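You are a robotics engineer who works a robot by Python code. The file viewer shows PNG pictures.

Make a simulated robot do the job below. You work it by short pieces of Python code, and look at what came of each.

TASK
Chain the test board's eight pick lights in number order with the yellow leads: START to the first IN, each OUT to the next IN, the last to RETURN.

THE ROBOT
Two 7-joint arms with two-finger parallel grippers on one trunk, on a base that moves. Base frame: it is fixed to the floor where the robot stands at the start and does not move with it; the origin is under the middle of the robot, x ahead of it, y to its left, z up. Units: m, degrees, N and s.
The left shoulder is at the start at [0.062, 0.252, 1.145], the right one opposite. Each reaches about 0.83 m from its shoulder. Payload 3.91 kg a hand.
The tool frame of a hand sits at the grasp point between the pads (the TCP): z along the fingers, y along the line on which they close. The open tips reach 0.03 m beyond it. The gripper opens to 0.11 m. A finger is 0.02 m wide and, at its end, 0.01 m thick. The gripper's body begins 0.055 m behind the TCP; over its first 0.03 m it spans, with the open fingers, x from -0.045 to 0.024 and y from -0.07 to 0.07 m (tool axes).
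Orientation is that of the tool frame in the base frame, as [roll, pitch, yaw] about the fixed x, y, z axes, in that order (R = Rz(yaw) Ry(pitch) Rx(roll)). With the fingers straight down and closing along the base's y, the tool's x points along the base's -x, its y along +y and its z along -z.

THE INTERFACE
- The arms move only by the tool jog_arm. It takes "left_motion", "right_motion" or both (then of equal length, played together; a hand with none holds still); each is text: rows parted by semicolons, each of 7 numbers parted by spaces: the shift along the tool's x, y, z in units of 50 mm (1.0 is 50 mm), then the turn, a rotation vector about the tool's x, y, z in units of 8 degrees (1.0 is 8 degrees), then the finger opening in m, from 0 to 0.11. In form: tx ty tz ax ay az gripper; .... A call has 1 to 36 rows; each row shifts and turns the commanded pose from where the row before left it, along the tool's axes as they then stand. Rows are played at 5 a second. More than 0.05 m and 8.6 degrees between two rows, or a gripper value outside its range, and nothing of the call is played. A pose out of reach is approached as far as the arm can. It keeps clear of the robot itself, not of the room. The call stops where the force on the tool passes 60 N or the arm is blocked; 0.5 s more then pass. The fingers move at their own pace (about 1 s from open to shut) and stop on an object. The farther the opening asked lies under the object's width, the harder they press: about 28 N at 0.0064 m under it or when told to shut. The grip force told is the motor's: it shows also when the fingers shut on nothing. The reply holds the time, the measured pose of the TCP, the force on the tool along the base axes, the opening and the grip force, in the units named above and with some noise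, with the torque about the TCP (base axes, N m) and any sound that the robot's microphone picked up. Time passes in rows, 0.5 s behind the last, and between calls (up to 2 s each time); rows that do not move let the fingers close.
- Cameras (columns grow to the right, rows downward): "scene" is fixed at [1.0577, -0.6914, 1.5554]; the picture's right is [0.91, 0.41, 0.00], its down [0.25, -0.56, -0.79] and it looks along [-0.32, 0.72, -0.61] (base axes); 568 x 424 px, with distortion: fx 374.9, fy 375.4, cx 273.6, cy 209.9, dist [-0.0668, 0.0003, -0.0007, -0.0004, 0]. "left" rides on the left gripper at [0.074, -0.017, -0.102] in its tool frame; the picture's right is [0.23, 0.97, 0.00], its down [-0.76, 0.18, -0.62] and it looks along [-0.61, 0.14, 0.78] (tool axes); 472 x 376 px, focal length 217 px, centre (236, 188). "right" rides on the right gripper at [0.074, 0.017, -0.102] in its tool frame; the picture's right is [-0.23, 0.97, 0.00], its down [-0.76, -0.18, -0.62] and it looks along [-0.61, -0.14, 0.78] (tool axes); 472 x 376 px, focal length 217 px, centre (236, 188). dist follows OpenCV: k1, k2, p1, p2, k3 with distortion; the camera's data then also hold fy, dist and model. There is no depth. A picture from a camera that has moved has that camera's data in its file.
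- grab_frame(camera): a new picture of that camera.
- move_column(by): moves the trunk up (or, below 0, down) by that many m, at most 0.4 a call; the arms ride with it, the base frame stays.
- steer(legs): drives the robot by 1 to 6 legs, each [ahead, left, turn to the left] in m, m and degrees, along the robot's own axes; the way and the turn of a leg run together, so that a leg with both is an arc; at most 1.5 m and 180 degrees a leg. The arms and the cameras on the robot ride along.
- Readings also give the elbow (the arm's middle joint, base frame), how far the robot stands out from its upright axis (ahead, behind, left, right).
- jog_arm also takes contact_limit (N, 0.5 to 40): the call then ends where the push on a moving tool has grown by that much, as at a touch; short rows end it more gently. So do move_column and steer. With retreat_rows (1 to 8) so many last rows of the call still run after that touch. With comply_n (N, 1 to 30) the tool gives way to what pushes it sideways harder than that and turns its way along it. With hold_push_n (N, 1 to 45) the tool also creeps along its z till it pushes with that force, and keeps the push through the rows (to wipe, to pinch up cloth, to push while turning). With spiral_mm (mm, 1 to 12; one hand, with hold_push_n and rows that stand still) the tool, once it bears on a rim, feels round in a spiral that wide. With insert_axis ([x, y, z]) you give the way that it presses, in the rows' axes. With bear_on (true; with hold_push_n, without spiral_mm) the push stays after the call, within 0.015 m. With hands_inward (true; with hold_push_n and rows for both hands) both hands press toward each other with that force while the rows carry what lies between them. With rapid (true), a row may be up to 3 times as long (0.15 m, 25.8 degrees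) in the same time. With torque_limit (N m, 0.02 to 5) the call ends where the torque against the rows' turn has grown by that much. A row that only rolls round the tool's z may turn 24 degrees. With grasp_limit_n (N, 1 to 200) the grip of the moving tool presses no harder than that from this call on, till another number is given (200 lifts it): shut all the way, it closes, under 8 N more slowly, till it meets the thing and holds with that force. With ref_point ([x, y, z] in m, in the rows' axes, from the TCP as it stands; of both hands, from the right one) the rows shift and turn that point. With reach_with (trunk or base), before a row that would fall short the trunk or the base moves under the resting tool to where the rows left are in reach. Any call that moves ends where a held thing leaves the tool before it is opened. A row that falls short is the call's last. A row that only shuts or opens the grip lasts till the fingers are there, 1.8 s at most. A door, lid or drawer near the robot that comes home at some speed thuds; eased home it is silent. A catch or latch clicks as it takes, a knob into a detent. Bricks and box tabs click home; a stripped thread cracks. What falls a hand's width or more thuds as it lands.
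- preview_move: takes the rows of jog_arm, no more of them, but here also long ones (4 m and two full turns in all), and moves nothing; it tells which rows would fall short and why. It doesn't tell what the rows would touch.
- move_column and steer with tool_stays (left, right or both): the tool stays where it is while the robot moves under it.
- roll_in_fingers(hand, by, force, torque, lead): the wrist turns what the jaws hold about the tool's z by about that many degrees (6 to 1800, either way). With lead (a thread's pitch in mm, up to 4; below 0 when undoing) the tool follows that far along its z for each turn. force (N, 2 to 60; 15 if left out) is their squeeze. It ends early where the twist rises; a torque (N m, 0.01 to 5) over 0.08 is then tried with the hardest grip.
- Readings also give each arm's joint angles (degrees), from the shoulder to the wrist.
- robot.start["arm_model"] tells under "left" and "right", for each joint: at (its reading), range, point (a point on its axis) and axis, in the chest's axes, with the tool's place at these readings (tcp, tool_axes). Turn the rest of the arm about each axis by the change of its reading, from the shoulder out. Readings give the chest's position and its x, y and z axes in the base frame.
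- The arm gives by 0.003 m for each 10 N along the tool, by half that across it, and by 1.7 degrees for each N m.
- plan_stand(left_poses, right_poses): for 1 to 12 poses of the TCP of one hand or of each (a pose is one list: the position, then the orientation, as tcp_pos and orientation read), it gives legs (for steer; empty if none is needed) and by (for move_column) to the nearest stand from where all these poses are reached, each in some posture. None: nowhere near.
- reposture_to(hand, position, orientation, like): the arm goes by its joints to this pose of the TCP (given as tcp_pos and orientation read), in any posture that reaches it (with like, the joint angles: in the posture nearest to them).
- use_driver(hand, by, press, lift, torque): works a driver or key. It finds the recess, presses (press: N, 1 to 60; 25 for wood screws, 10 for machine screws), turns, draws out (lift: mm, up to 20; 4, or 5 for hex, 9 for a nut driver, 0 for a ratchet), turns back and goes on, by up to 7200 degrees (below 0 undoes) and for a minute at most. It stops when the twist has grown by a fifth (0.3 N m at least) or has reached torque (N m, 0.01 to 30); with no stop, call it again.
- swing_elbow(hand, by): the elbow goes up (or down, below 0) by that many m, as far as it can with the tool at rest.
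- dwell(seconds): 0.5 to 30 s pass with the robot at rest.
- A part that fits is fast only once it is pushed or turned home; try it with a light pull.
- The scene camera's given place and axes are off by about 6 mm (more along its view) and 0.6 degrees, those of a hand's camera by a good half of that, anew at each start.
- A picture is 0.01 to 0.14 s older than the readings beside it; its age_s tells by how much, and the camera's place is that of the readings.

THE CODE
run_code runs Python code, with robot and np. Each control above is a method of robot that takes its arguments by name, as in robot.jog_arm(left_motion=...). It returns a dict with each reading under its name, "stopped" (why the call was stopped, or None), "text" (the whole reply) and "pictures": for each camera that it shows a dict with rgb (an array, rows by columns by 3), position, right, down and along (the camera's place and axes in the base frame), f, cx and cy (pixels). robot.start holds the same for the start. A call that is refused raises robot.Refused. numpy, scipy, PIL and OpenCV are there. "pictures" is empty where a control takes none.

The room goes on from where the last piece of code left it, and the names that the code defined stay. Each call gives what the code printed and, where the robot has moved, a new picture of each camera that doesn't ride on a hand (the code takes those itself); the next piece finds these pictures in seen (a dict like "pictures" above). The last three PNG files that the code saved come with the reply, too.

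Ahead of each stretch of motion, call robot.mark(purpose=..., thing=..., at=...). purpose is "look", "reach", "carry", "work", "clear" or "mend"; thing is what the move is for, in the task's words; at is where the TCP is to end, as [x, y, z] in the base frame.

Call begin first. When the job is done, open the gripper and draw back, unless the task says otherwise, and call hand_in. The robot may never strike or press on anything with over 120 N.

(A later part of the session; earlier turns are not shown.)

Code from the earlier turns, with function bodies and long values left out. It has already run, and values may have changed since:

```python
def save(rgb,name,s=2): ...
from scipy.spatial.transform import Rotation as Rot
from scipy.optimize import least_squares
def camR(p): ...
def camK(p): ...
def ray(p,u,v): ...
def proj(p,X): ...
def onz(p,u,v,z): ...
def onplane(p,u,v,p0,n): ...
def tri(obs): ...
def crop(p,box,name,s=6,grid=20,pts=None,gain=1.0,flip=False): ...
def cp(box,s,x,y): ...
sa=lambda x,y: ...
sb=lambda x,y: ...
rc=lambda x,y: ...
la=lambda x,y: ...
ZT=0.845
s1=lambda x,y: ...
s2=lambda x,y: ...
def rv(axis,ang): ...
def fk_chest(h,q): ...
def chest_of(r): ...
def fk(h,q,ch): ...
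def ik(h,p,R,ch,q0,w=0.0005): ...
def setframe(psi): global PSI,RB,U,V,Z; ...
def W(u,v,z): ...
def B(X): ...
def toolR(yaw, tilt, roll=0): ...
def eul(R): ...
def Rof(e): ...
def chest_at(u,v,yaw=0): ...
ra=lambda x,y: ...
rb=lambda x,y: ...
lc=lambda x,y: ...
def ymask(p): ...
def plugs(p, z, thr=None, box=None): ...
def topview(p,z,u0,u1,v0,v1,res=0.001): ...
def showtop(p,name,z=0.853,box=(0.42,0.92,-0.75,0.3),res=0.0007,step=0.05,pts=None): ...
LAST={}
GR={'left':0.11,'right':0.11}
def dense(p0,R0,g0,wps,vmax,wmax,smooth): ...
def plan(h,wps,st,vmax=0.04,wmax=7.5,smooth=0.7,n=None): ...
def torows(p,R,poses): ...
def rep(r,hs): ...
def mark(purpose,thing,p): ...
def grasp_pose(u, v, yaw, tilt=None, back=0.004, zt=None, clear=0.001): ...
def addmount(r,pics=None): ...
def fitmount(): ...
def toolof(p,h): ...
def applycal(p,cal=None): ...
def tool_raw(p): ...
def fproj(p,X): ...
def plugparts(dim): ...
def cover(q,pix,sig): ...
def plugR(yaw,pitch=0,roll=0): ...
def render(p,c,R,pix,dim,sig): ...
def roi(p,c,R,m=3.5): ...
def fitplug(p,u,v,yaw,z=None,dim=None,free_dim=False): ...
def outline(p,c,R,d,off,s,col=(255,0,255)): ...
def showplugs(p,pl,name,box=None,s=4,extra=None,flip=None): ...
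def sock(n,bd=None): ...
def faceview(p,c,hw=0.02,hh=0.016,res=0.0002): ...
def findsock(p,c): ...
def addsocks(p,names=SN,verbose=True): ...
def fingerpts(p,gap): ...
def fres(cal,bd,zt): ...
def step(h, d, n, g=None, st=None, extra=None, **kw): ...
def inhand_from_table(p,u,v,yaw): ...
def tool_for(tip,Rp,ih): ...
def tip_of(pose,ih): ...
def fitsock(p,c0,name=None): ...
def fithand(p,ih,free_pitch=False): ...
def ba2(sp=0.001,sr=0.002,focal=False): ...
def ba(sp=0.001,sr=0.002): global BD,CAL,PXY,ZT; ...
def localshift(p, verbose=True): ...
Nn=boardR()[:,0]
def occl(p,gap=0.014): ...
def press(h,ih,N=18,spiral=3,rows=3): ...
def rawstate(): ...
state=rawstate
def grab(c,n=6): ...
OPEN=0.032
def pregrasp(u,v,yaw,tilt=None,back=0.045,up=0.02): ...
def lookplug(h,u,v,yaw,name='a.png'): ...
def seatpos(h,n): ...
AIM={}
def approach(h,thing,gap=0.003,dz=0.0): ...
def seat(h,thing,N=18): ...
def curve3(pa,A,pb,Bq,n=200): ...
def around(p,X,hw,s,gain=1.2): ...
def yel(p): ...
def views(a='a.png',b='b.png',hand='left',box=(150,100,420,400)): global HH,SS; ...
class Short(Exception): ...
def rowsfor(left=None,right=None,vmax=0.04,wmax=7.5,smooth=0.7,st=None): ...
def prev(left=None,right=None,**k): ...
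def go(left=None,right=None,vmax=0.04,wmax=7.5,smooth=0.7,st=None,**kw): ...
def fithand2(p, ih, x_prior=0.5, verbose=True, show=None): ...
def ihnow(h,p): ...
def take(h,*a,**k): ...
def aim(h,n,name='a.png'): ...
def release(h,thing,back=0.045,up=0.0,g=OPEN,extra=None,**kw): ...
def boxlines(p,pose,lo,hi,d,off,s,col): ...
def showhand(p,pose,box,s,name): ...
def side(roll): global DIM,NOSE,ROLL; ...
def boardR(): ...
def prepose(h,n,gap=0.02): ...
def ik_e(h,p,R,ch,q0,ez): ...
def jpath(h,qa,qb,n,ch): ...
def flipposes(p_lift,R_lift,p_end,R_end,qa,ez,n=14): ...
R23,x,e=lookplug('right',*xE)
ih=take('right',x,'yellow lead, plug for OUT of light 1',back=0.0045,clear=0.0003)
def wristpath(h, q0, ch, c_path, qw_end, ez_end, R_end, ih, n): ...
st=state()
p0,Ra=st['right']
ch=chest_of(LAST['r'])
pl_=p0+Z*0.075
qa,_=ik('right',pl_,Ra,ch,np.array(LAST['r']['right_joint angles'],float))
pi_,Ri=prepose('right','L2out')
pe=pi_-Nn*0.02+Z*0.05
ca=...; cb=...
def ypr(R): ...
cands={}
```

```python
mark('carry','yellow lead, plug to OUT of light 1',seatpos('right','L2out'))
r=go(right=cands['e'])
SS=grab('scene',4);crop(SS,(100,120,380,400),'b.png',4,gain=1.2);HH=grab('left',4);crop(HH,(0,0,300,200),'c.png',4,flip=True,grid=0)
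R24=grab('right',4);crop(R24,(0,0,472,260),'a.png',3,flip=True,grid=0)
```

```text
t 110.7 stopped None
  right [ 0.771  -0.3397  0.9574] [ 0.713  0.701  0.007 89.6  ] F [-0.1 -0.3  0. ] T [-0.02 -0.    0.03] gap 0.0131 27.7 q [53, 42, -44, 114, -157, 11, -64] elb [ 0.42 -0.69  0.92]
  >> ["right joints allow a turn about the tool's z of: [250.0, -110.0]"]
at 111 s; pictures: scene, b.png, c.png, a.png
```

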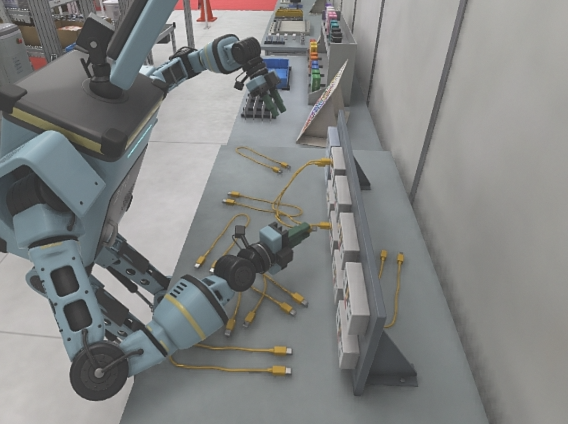

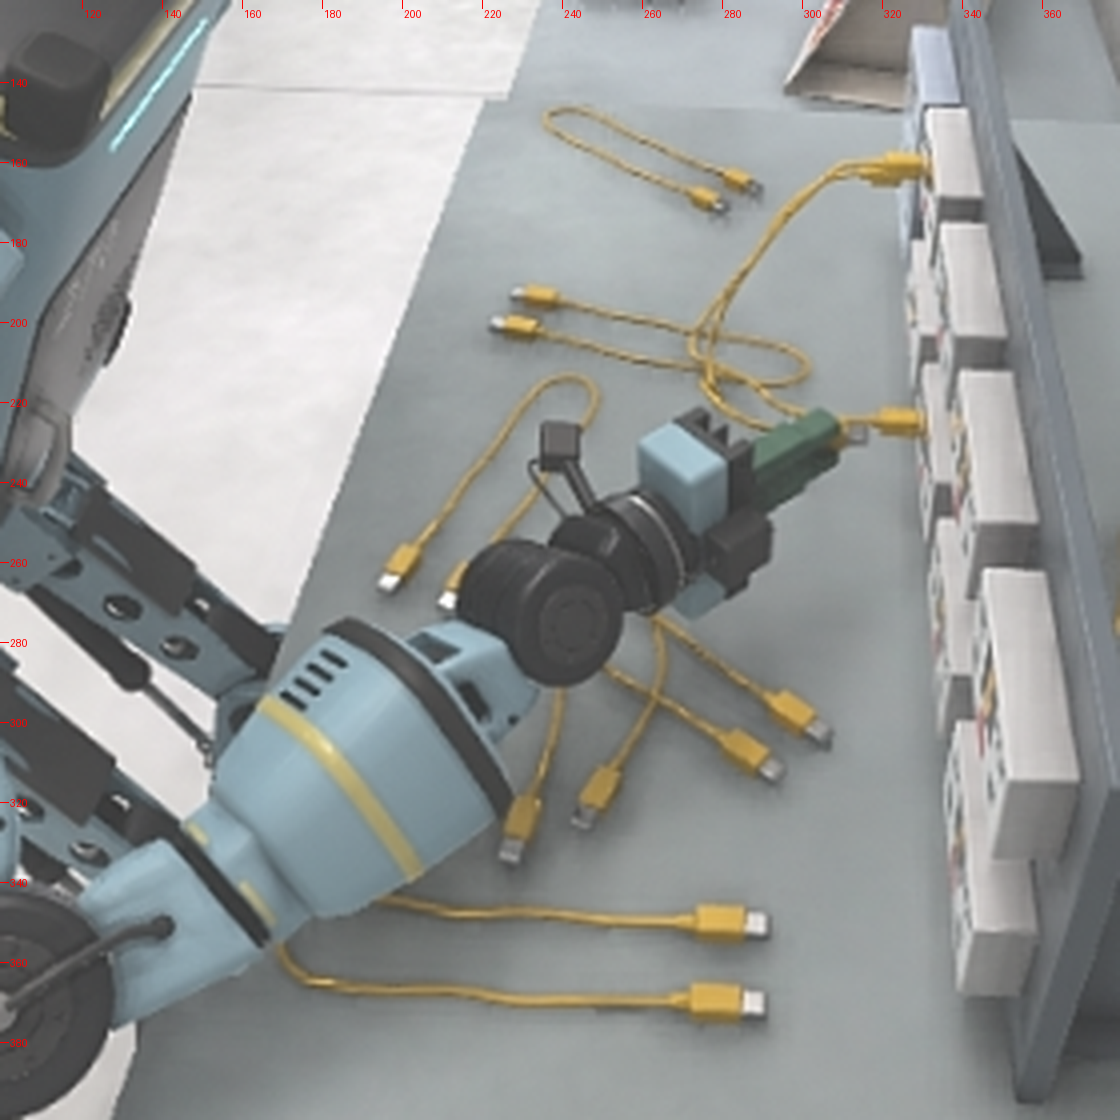

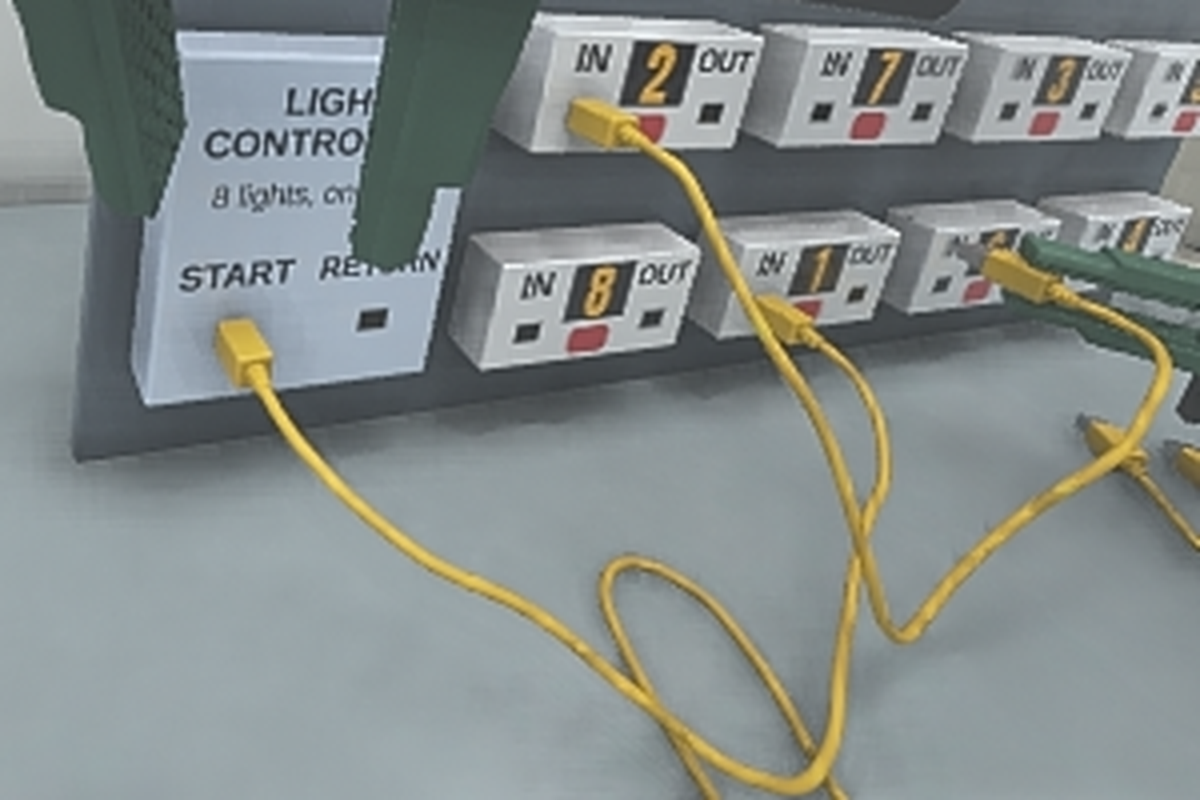

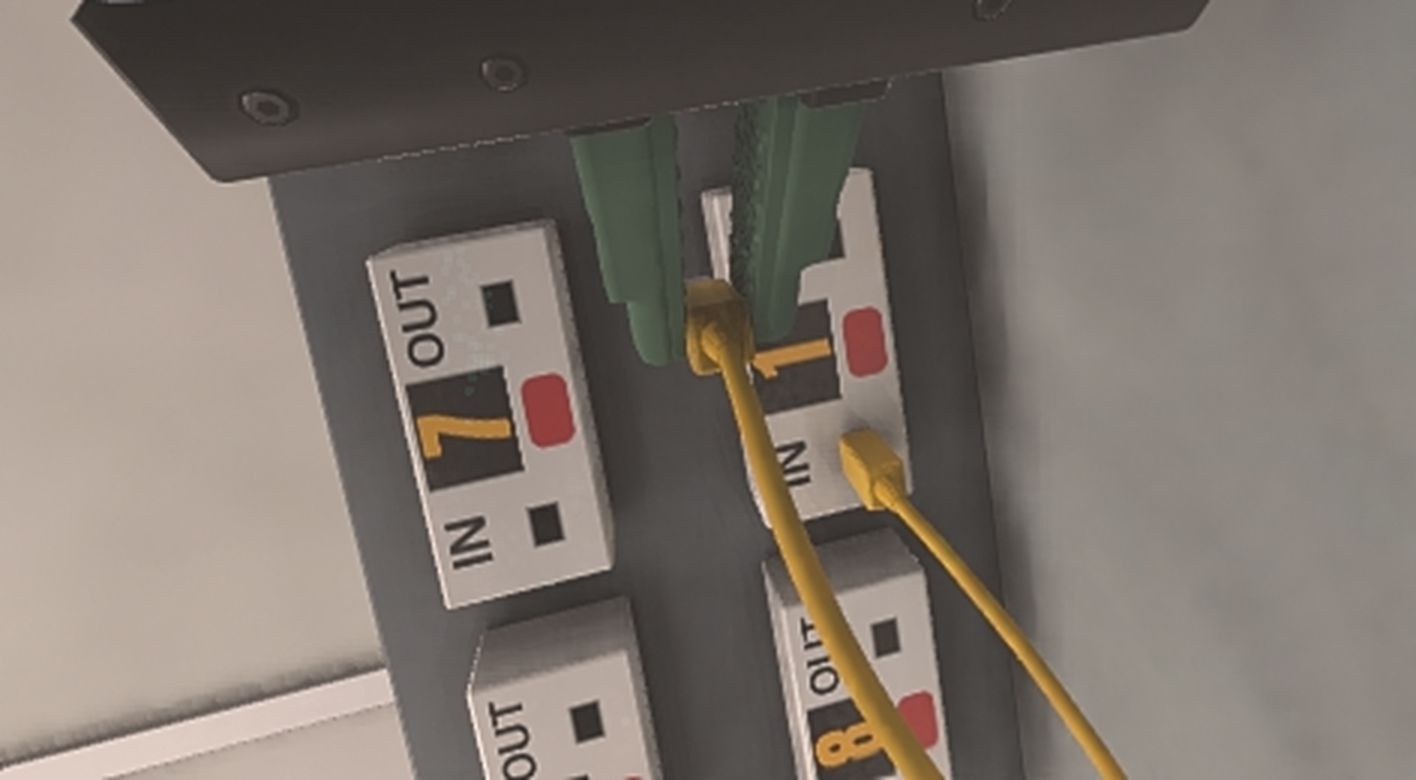

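```python
st=state();p0,Ra=st['right'];ch=chest_of(LAST['r']);qa=np.array(LAST['r']['right_joint angles'],float)
for ez in(1.06,1.1):
    qb,e=ik_e('right',p0,Ra,ch,np.array([100,50,-100,100,-80,-35,-120.]),ez)
    print(qb.round(0));ps=jpath('right',qa,qb,8,ch)
    print(np.array([B(p_+R_@ih[0]) for p_,R_ in ps]).round(3).T,[round(np.degrees(Rot.from_matrix(R_@Ra.T).magnitude())) for p_,R_ in ps])
```

```text
[  96.   53.  -99.  114.  -60.  -28. -139.]
[[ 0.771  0.754  0.744  0.74   0.745  0.756  0.772  0.79 ]
 [-0.288 -0.268 -0.257 -0.255 -0.26  -0.271 -0.291 -0.319]
 [ 0.967  0.975  0.982  0.986  0.986  0.981  0.972  0.957]] [7, 13, 16, 18, 17, 13, 8, 0]
[ 109.   50. -116.  114.  -62.  -36. -131.]
[[ 0.765  0.744  0.729  0.724  0.729  0.744  0.765  0.79 ]
 [-0.277 -0.25  -0.236 -0.232 -0.238 -0.253 -0.28  -0.319]
 [ 0.97   0.981  0.987  0.99   0.988  0.982  0.971  0.957]] [9, 16, 21, 22, 21, 16, 9, 0]
at 111 s; pictures: none, as the robot has not moved
```

```python
pe2=pi_-Nn*0.01+Z*0.035
qb,e=ik_e('right',pe2,Ri,ch,np.array([100,50,-100,100,-80,-35,-120.]),1.08)
mark('mend','yellow lead, plug to OUT of light 1',pe2)
r=robot.reposture_to(hand='right',position=[round(float(x),4) for x in pe2],orientation=[round(float(x),2) for x in eul(Ri)],like=[round(float(x),1) for x in qb])
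LAST['r']=r;rep(r,['right'])
SS=grab('scene',4);crop(SS,(100,120,380,400),'b.png',4,gain=1.2)
R24=aim('right','L2out')
```

```text
Traceback (most recent call last):
  File "code71", line 5, in <module>
    r=robot.reposture_to(hand='right',position=[round(float(x),4) for x in pe2],orientation=[round(float(x),2) for x in eul(Ri)],like=[round(float(x),1) for x in qb])
Refused: it found no way there; nothing moved
at 111 s; pictures: scene
```

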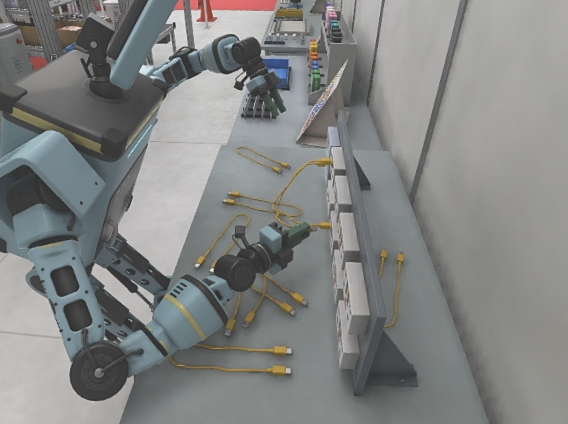

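```python
print(eul(Ri),qb)
for dz,du,ez in[(0.0,0,1.08),(0.02,-0.01,1.1),(0.045,-0.02,1.12)]:
    pe2=p0+Z*dz+U*du
    qb,e=ik_e('right',pe2,Ri,ch,np.array([100,50,-100,100,-80,-35,-120.]),ez)
    mark('mend','yellow lead, plug to OUT of light 1',pe2)
    try:
        r=robot.reposture_to(hand='right',position=[round(float(x),4) for x in pe2],orientation=[round(float(x),2) for x in eul(Ri)],like=[round(float(x),1) for x in qb])
        LAST['r']=r;rep(r,['right']);break
    except robot.Refused as ex:print(dz,ex)
SS=grab('scene',4);crop(SS,(100,120,380,400),'b.png',4,gain=1.2)
```

```text
[ 90.       0.     155.3836] [ 103.4652   49.1758 -110.375   109.7851  -65.6756  -32.5803 -129.0213]
0.0 it found no way there; nothing moved
0.02 it found no way there; nothing moved
0.045 it found no way there; nothing moved
at 111 s; pictures: scene, b.png
```

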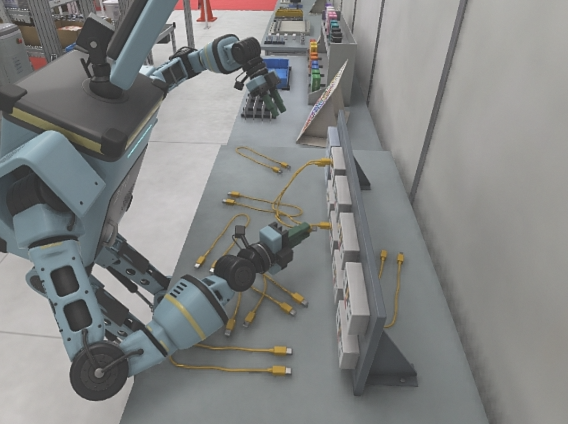

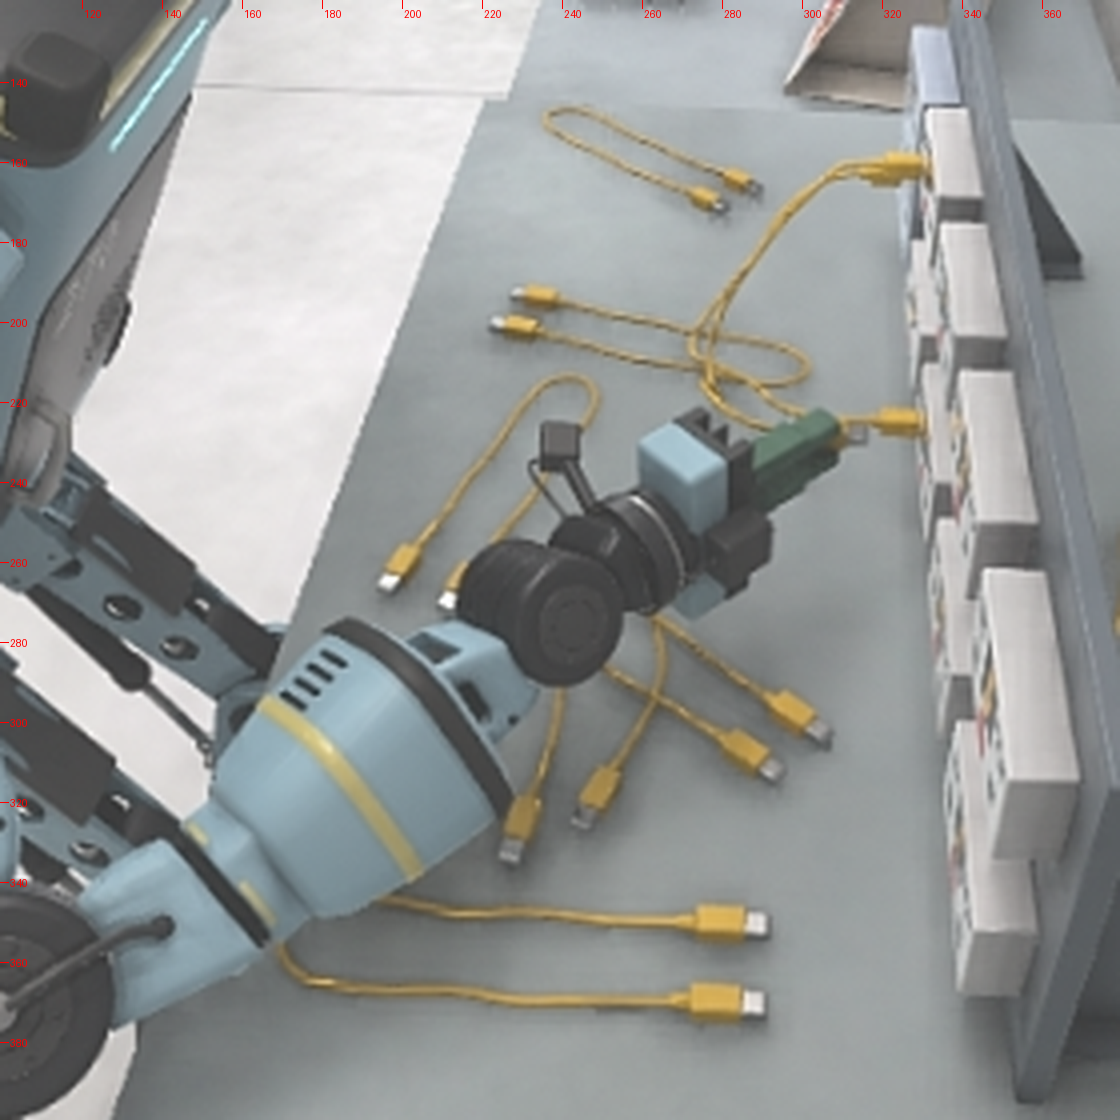

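```python
c0=p0+Ra@ih[0];R1_=rv([0,0,1],np.radians(15))@Ri;p1=c0-R1_@ih[0]
q,e=ik_e('right',p1,R1_,ch,qa,0.93);print(q.round(0))
mark('mend','yellow lead, plug to OUT of light 1',p1)
r=go(right=[(p1,R1_,0.0)],wmax=5)
if r['right_joint angles'][5]<-4:
    r=robot.swing_elbow(hand='right',by=round(1.09-r['right_elbow'][2],3));LAST['r']=r;rep(r,['right'])
```

```text
[  73.   51.  -67.  105. -164.  -11.  -45.]
t 112.4 stopped None
  right [ 0.7771 -0.3444  0.9575] [ 0.505  0.863 -0.002 89.7  ] F [-0.5 -0.2  0. ] T [0.01 0.01 0.  ] gap 0.0131 28.3 q [88, 53, -86, 104, -136, -15, -65] elb [ 0.48 -0.73  1.04]
  >> ["right joints allow a turn about the tool's z of: [260.0, -130.0]"]
t 113.7 stopped None
  right [ 0.7762 -0.3453  0.9579] [ 0.505  0.863 -0.002 89.7  ] F [-0.  -0.4 -0.2] T [ 0.04 -0.    0.02] gap 0.0131 28.2 q [103, 52, -106, 104, -113, -23, -82] elb [ 0.5  -0.72  1.08]
at 114 s; pictures: scene
```

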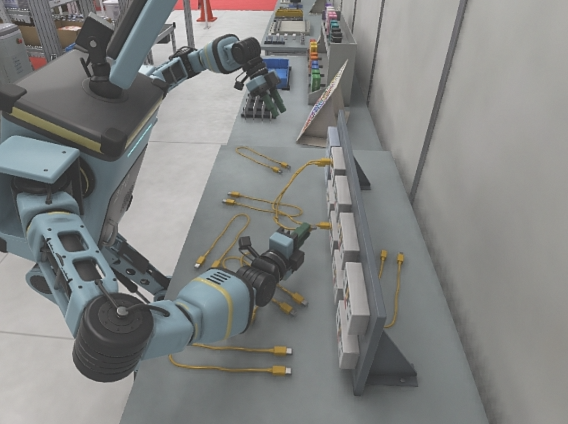

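```python
mark('carry','yellow lead, plug to OUT of light 1',seatpos('right','L2out'))
pi_,Ri=prepose('right','L2out',0.018)
r=go(right=[(pi_+Z*0.02-Nn*0.008,Ri,0.0,0.012),(pi_,Ri,0.0,0.006)],wmax=4,contact_limit=6)
R25=aim('right','L2out')
SS=grab('scene',4);crop(SS,(140,160,380,400),'b.png',4,gain=1.2);HH=grab('left',4);crop(HH,(0,30,150,150),'c.png',6,flip=True,grid=0)
```

```text
t 116.6 stopped None
  right [ 0.7973 -0.3386  0.9076] [ 0.706  0.708  0.002 89.8  ] F [-0.5  0.5 -0.1] T [-0.04  0.01  0.  ] gap 0.0131 28.1 q [83, 48, -89, 102, -78, -22, -128] elb [ 0.49 -0.71  1.01]
  >> ["right joints allow a turn about the tool's z of: [360.0, -50.0]"]
in hand: table [ 0.    0.66  0.12 -0.63] now [-0.01  0.87 -0.75 -3.21]
board shift mm [0.5  0.96 0.56] ['U2in', 'U2out'] res [ 0.1 -0.1 -0.1  0.1]
socket shift v,z mm [ 0.18 -0.01] sd [0.08 0.07] rms 0.067 hi/lo 127 45
tip - socket [-0.0166  0.0017  0.0024] socket - model [0.5 1.1 0.6]
at 117 s; pictures: scene, a.png, b.png, c.png
```

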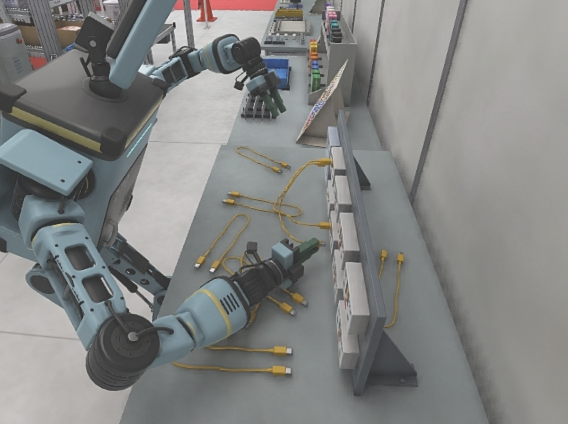

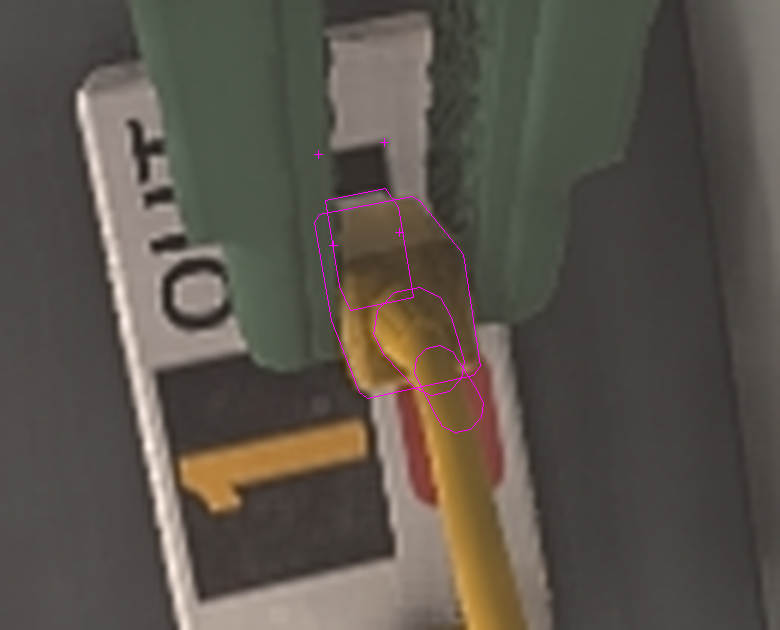

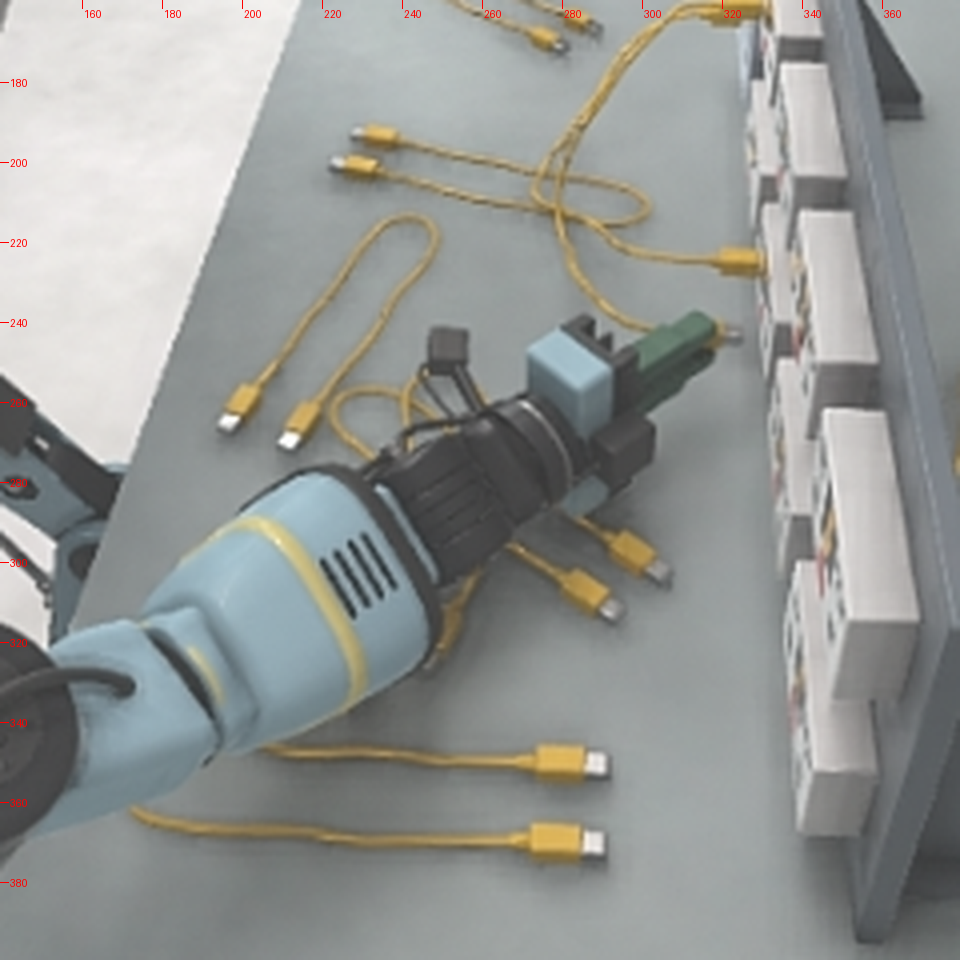

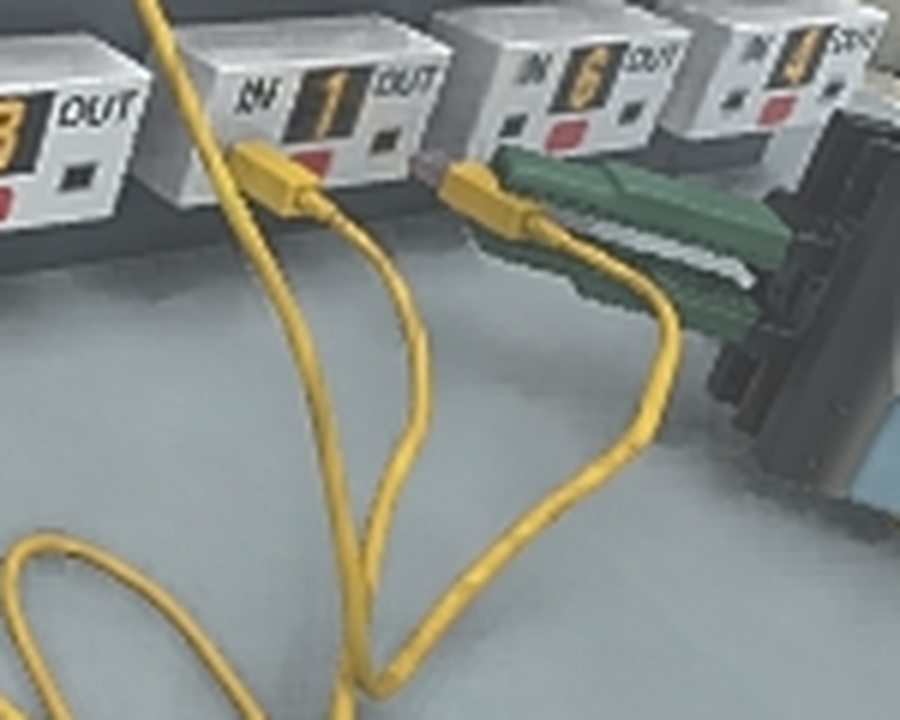

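```python
n_,c_,p_,ds_=AIM['right'];AIM['right']=(n_,c_-V*0.0005,p_,ds_)
e=approach('right','yellow lead, plug to OUT of light 1')
if np.hypot(e[1],e[2])<0.0012: print(seat('right','yellow lead, plug into OUT of light 1'))
SS=grab('scene',4);crop(SS,(140,160,380,400),'b.png',4,gain=1.2);HH=grab('left',4);crop(HH,(0,30,150,150),'c.png',6,flip=True,grid=0)
```

```text
t 117.6 stopped None
  right [ 0.8112 -0.343   0.9052] [ 0.679  0.734 -0.002 89.8  ] F [0.3 0.6 0.6] T [0.01 0.01 0.03] gap 0.0131 27.4 q [85, 47, -89, 98, -91, -20, -113] elb [ 0.49 -0.7   1.01]
  >> ["right joints allow a turn about the tool's z of: [280.0, -110.0]"]
tip - socket [-0.0048 -0.0002 -0.0005]
t 121.6 stopped stopped in row 3 (right hand): it sank and bears again, or is held from two sides; the commanded pose is now the measured one
  right [ 0.8259 -0.3451  0.9045] [ 0.644  0.765  0.007 89.6  ] F [-3.8 -0.8  2.2] T [ 0.04 -0.06 -0.03] gap 0.0131 28.1 q [89, 45, -94, 93, -104, -22, -96] elb [ 0.51 -0.69  1.03]
  >> ["right joints allow a turn about the tool's z of: [270.0, -120.0]", 'the right tool went since the first touch: [0.0092, 0.0018, -0.0004]', 'heard: snap', 'stopped in row 3 (right hand): it sank and bears again, or is held from two sides; the commanded pose is now the measured one']
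seated tip - socket [ 0.0098 -0.0002 -0.0002]
t 122.6 stopped None
  right [ 0.8258 -0.3449  0.9045] [ 0.648  0.761  0.009 89.5  ] F [ 0.6 -0.7  2.2] T [ 0.01 -0.09 -0.17] gap 0.0131 28.2 q [89, 45, -94, 93, -103, -22, -98] elb [ 0.51 -0.7   1.03]
  >> ["right joints allow a turn about the tool's z of: [270.0, -120.0]"]
after pull [ 0.01   -0.     -0.0001]
True
at 123 s; pictures: scene, b.png, c.png
```

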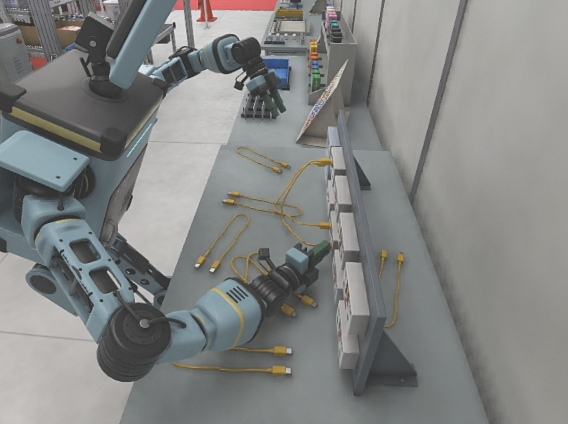

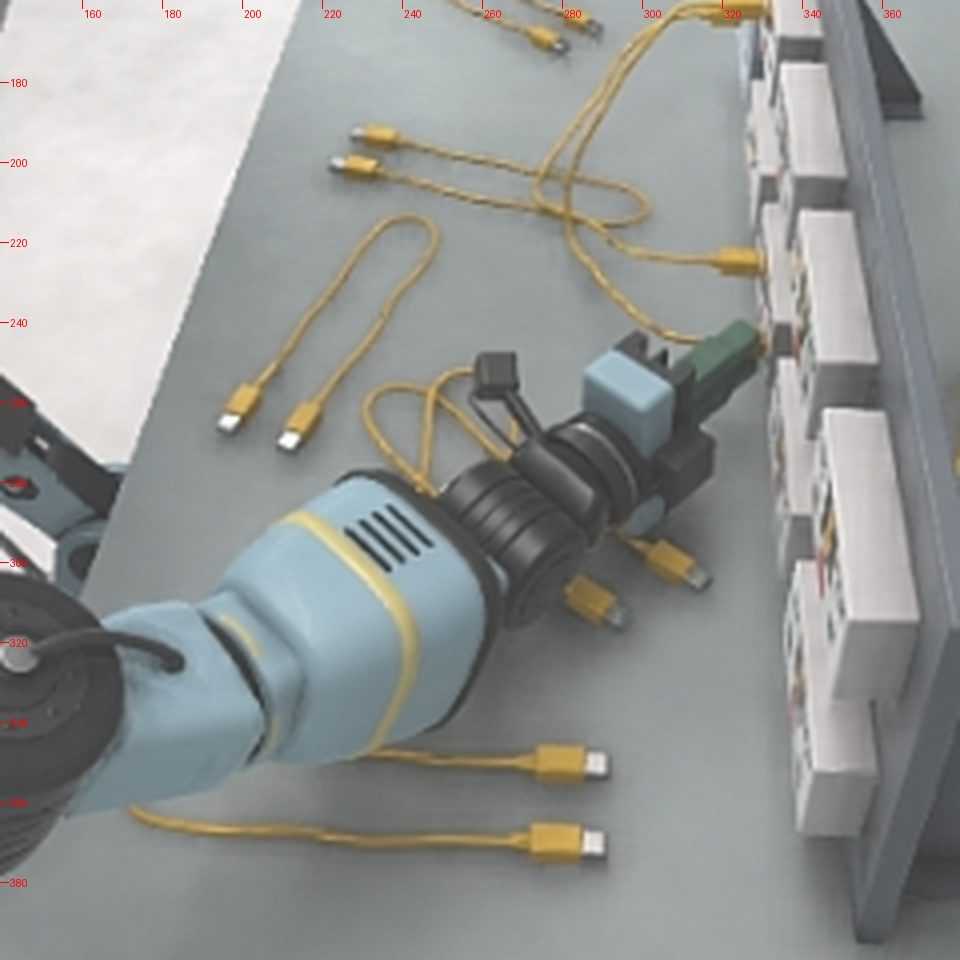

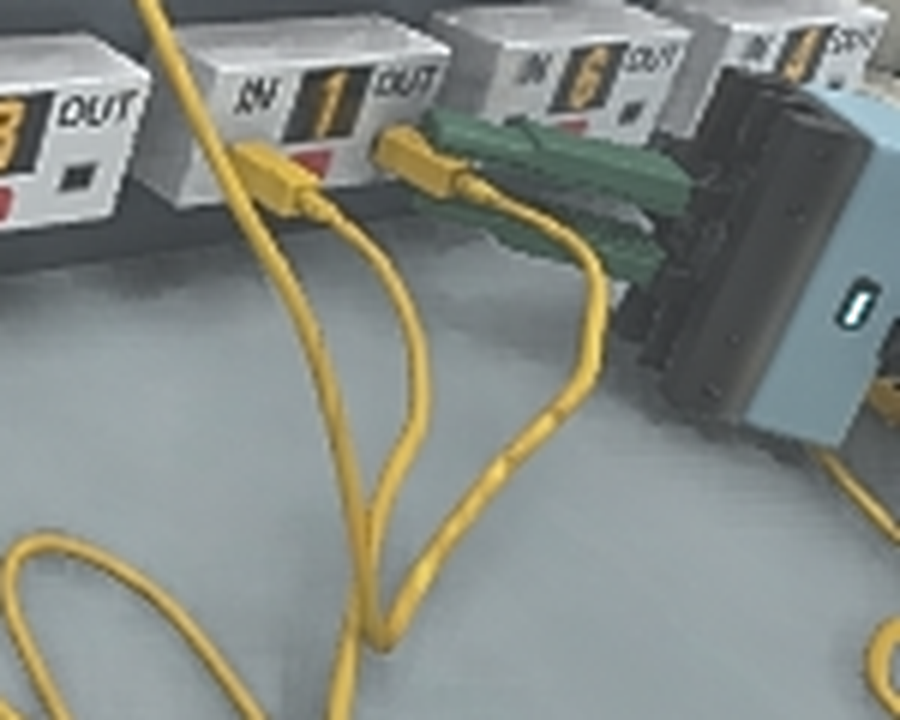

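```python
r=step('right',-Nn*0.002,2,extra=[(np.zeros(3),0.0)]*2,contact_limit=6)
side(0)
def release2(h,thing,wps,g=OPEN,preview=False,**kw):
    st=state();p,R=st[h];g0=GR[h];GR[h]=g
    poses=[(p,R,g)]+plan(h,wps,st,smooth=0.5);rows='; '.join(torows(p,R,poses))
    t=robot.preview_move(**{h+'_motion':rows})['text'] if len(poses)<=36 else 'too long %d'%len(poses)
    if preview or 'every row is in reach' not in t:
        GR[h]=g0
        if preview:print(len(poses),t);return
        raise Short(t)
    mark('clear',thing,wps[-1][0])
    r=robot.jog_arm(**{h+'_motion':rows},**kw);GR[h]=wps[-1][2];LAST['r']=r;rep(r,[h]);return r
p0,Ra=state()['right']
wpr=[(p0+Z*0.005-Ra[:,2]*0.006,Ra,OPEN,0.006),(p0+Z*0.007-Ra[:,2]*0.03,Ra,OPEN,0.012),(p0+Z*0.06-Ra[:,2]*0.06,Ra,OPEN,0.025),(W(0.70,-0.37,0.99),toolR(20,30,45),OPEN),(W(0.63,-0.36,0.99),toolR(50,0),OPEN)]
release2('right','x',wpr,preview=True)
```

```text
t 123.6 stopped None
  right [ 0.8257 -0.3448  0.9046] [ 0.651  0.759  0.005 89.6  ] F [6.2 0.  1.3] T [ 0.04 -0.05 -0.22] gap 0.0131 28.2 q [89, 45, -93, 93, -102, -22, -99] elb [ 0.51 -0.7   1.03]
  >> ["right joints allow a turn about the tool's z of: [270.0, -120.0]"]
26 right hand would fall short: row 15, 16, 17, 18, 19, 20, 21, 22, 23, 24, 25 (row 15: joint 3, 5 at its end (1 is at the shoulder); short by 0.003 m and 2.0 degrees; another posture of the arm reaches the last pose; with reach_with the robot looks for a place from which the rows are in reach)
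at 124 s; pictures: scene
```

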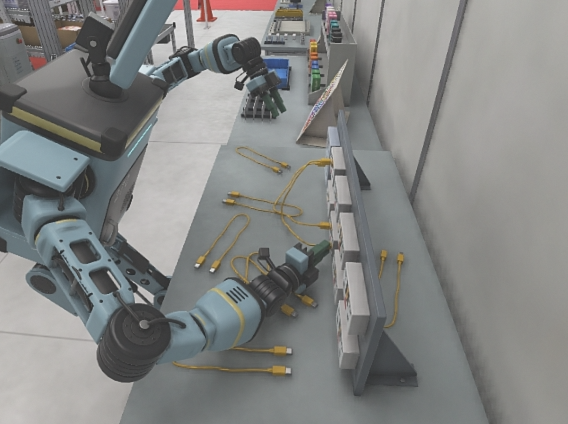

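```python
ch=chest_of(LAST['r']);qn=np.array(LAST['r']['right_joint angles'],float)
pa=p0+Z*0.06-Ra[:,2]*0.05
pb,Rb=W(0.63,-0.36,0.99),toolR(50,0)
qb,e=ik_e('right',pb,Rb,ch,np.array([120,40,-100,110,-100,80,-130.]),1.15);print(qb.round(0),e)
ih0=(np.zeros(3),np.eye(3))
for ez in(1.02,1.05,1.08,1.11):
    qa,e=ik_e('right',pa,Ra,ch,qn,ez)
    ps=wristpath('right',qa,ch,lambda t:pa+(pb-pa)*t+Z*0.01*np.sin(np.pi*t),qb[4:],1.15,Rb,ih0,10)
    w_=wpr[:2]+[(pa,Ra,OPEN,0.025)]+[(p_,R_,OPEN) for p_,R_ in ps[:-1]]+[(pb,Rb,OPEN)]
    st=state();poses=[(p0,Ra,OPEN)]+plan('right',w_,st,smooth=0.5)
    t1=robot.preview_move(right_motion='; '.join(torows(p0,Ra,poses)))['text']
    t2=robot.preview_move(right_motion='; '.join(torows(p0,Ra,poses+[(pb,toolR(-40,0),OPEN),(pb,toolR(-130,0),OPEN),(pb,toolR(-200,0),OPEN)])))['text']
    print(ez,qa.round(0),len(poses),t1[:110],'|',t2[:110]);cands[ez]=w_
```

```text
[ 116.   38.  -84.  120.  -87.   95. -147.] 4.2191912548462243e-10
1.02 [  77.   56.  -72.  107. -112.   -9.  -92.] 26 every row is in reach | every row is in reach
1.05 [  88.   57.  -86.  107.  -99.  -15. -101.] 26 every row is in reach | every row is in reach
1.08 [  99.   56. -101.  107.  -93.  -22. -103.] 26 right hand would fall short: row 15, 16, 17, 18, 19, 20, 21, 22, 23, 24, 25 (row 15: joint 3, 5 at its end (1  | right hand would fall short: row 15, 16, 17, 18, 19, 20, 21, 22, 23, 24, 25, 26, 27, 28 (row 15: joint 3, 5 at
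1.11 [ 110.   54. -115.  107.  -88.  -28. -103.] 26 right hand would fall short: row 15, 16, 17, 18, 19, 20, 21, 22, 23, 24, 25 (row 15: joint 3 at its end (1 is  | right hand would fall short: row 15, 16, 17, 18, 19, 20, 21, 22, 23, 24, 25, 26, 27, 28 (row 15: joint 3 at it
at 124 s; pictures: scene
```

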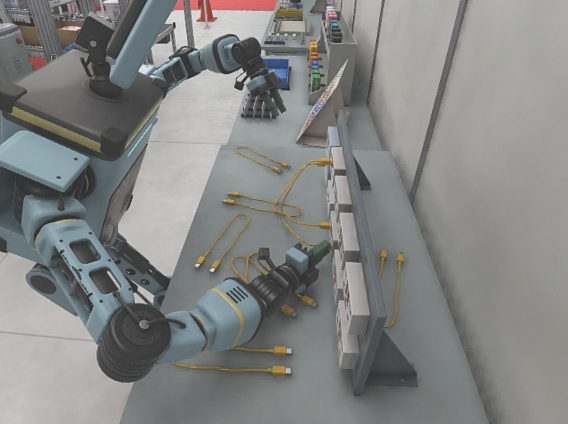

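```python
r=release2('right','yellow lead, plug in OUT of light 1',cands[1.02])
R30=grab('right',6);S30=grab('scene',6)
crop(R30,(0,0,472,260),'a.png',3,flip=True,grid=0);showtop(R30,'b.png',z=0.844,box=(0.45,0.88,-0.7,-0.1),res=0.0005);crop(S30,(140,140,380,400),'c.png',4,gain=1.2)
```

```text
t 129.9 stopped None
  right [ 0.6275 -0.3611  0.9924] [50.4 -0.1 -0.1] F [-0.1 -0.6 -0.2] T [0.01 0.01 0.01] gap 0.0321 0.1 q [146, 33, -118, 121, -72, 70, -152] elb [ 0.54 -0.64  1.28]
  >> ["right joints allow a turn about the tool's z of: [340.0, -20.0]"]
at 130 s; pictures: scene, a.png, b.png, c.png
```

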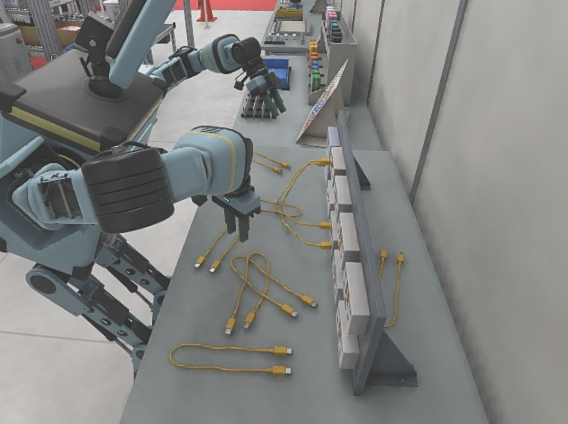

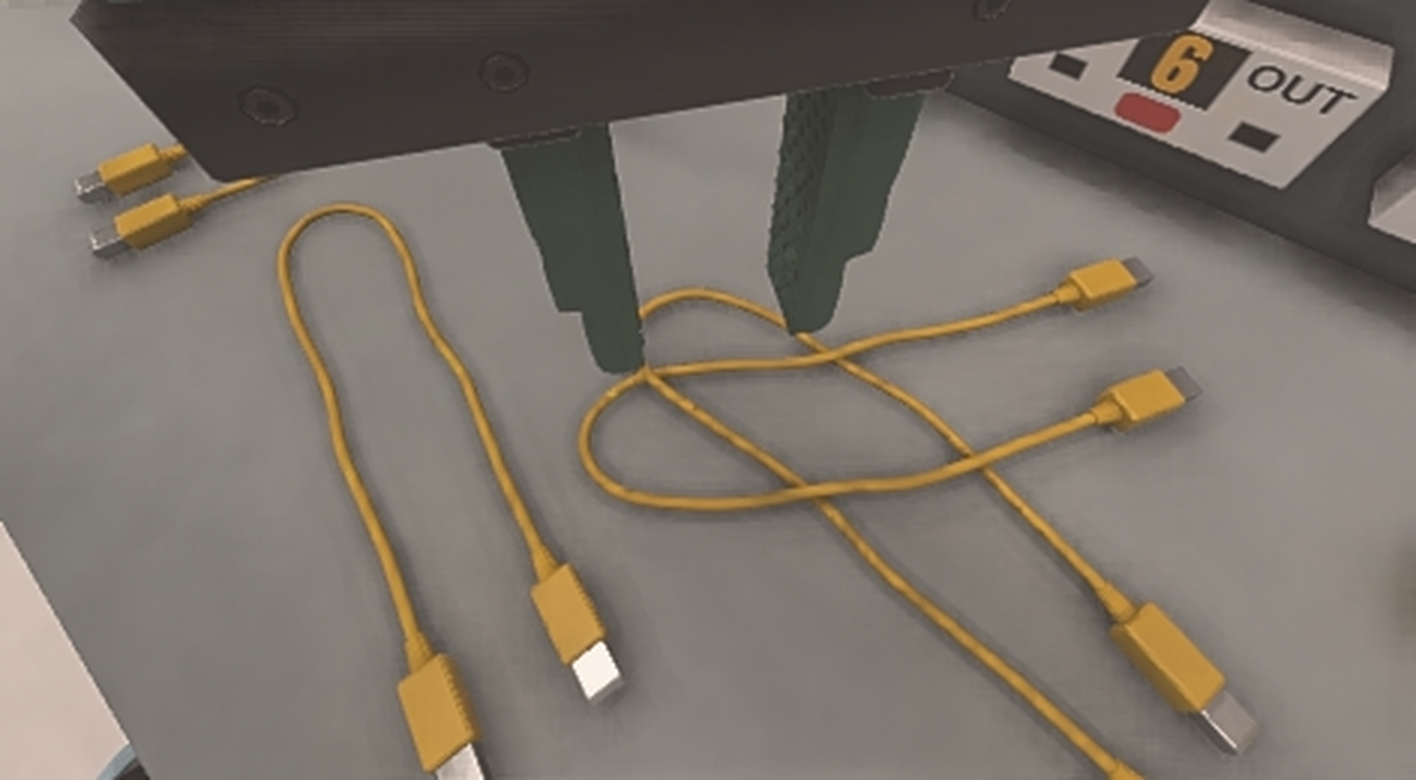

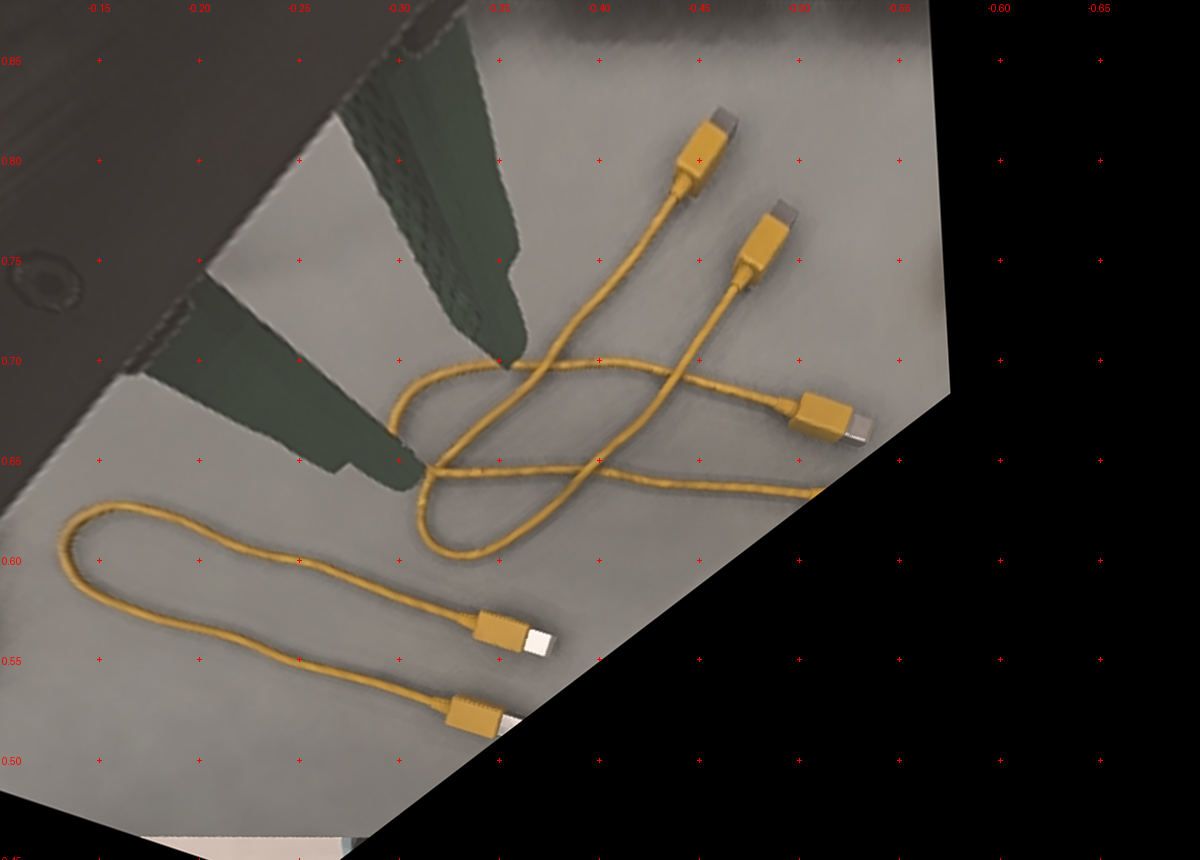

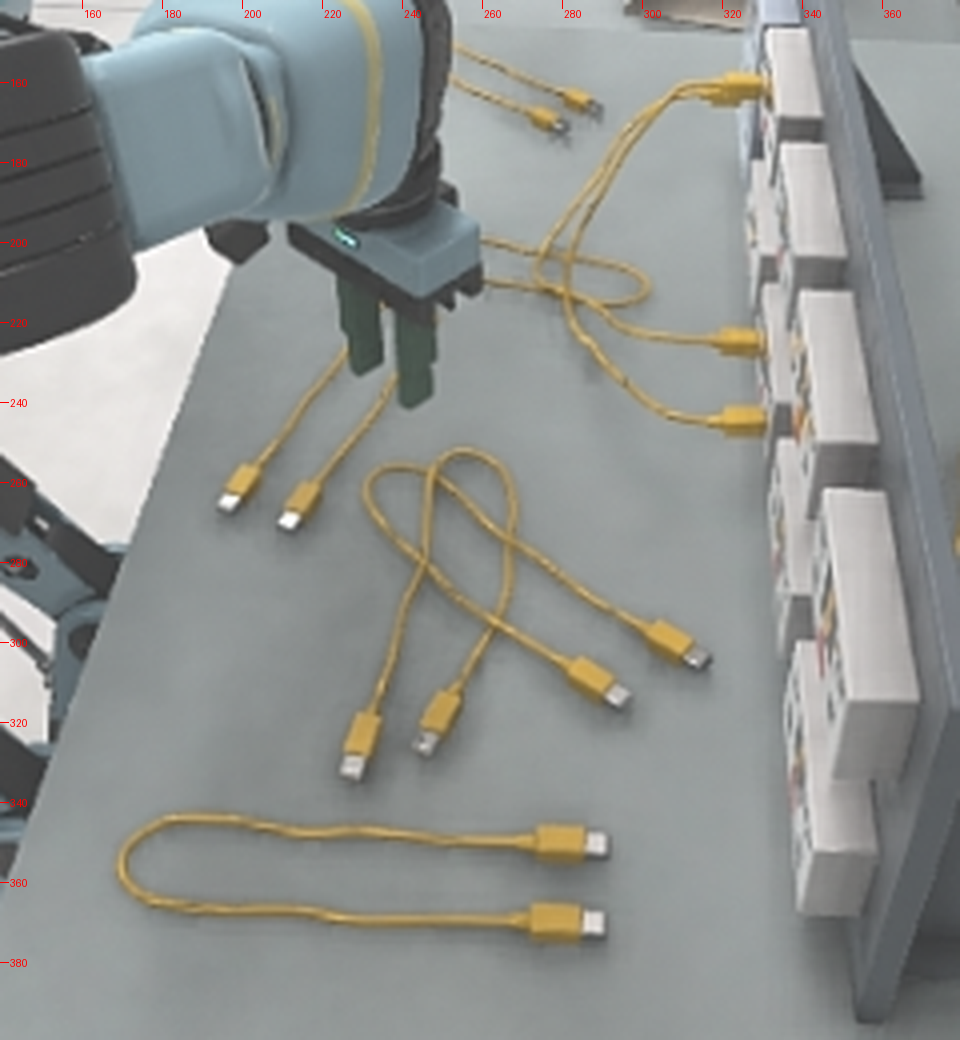

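```python
Rl=toolR(52,0);pl0=W(0.6075,-0.3175,ZT+0.0305)
mark('reach','yellow lead, at its bend',pl0)
r=go(right=[(pl0+Z*0.03,Rl,0.018,0.03),(pl0,Rl,0.018,0.012)])
R31=grab('right',4);crop(R31,(150,60,330,220),'a.png',6,flip=True,grid=0,gain=1.3)
print(prev(right=[(pl0+Z*0.05,Rl,0.0,0.02),(W(0.64,-0.36,1.17),toolR(60,0),0.0,0.02)]))
```

```text
t 132.0 stopped None
  right [ 0.6061 -0.3173  0.871 ] [52.  -0.1  0.2] F [ 0.5 -1.  -0.4] T [-0.    0.02 -0.04] gap 0.0179 0.0 q [134, 22, -124, 120, -88, 59, -139] elb [ 0.59 -0.58  1.22]
  >> ["right joints allow a turn about the tool's z of: [310.0, -30.0]"]
(19, 'every row is in reach')
at 132 s; pictures: scene, a.png
```

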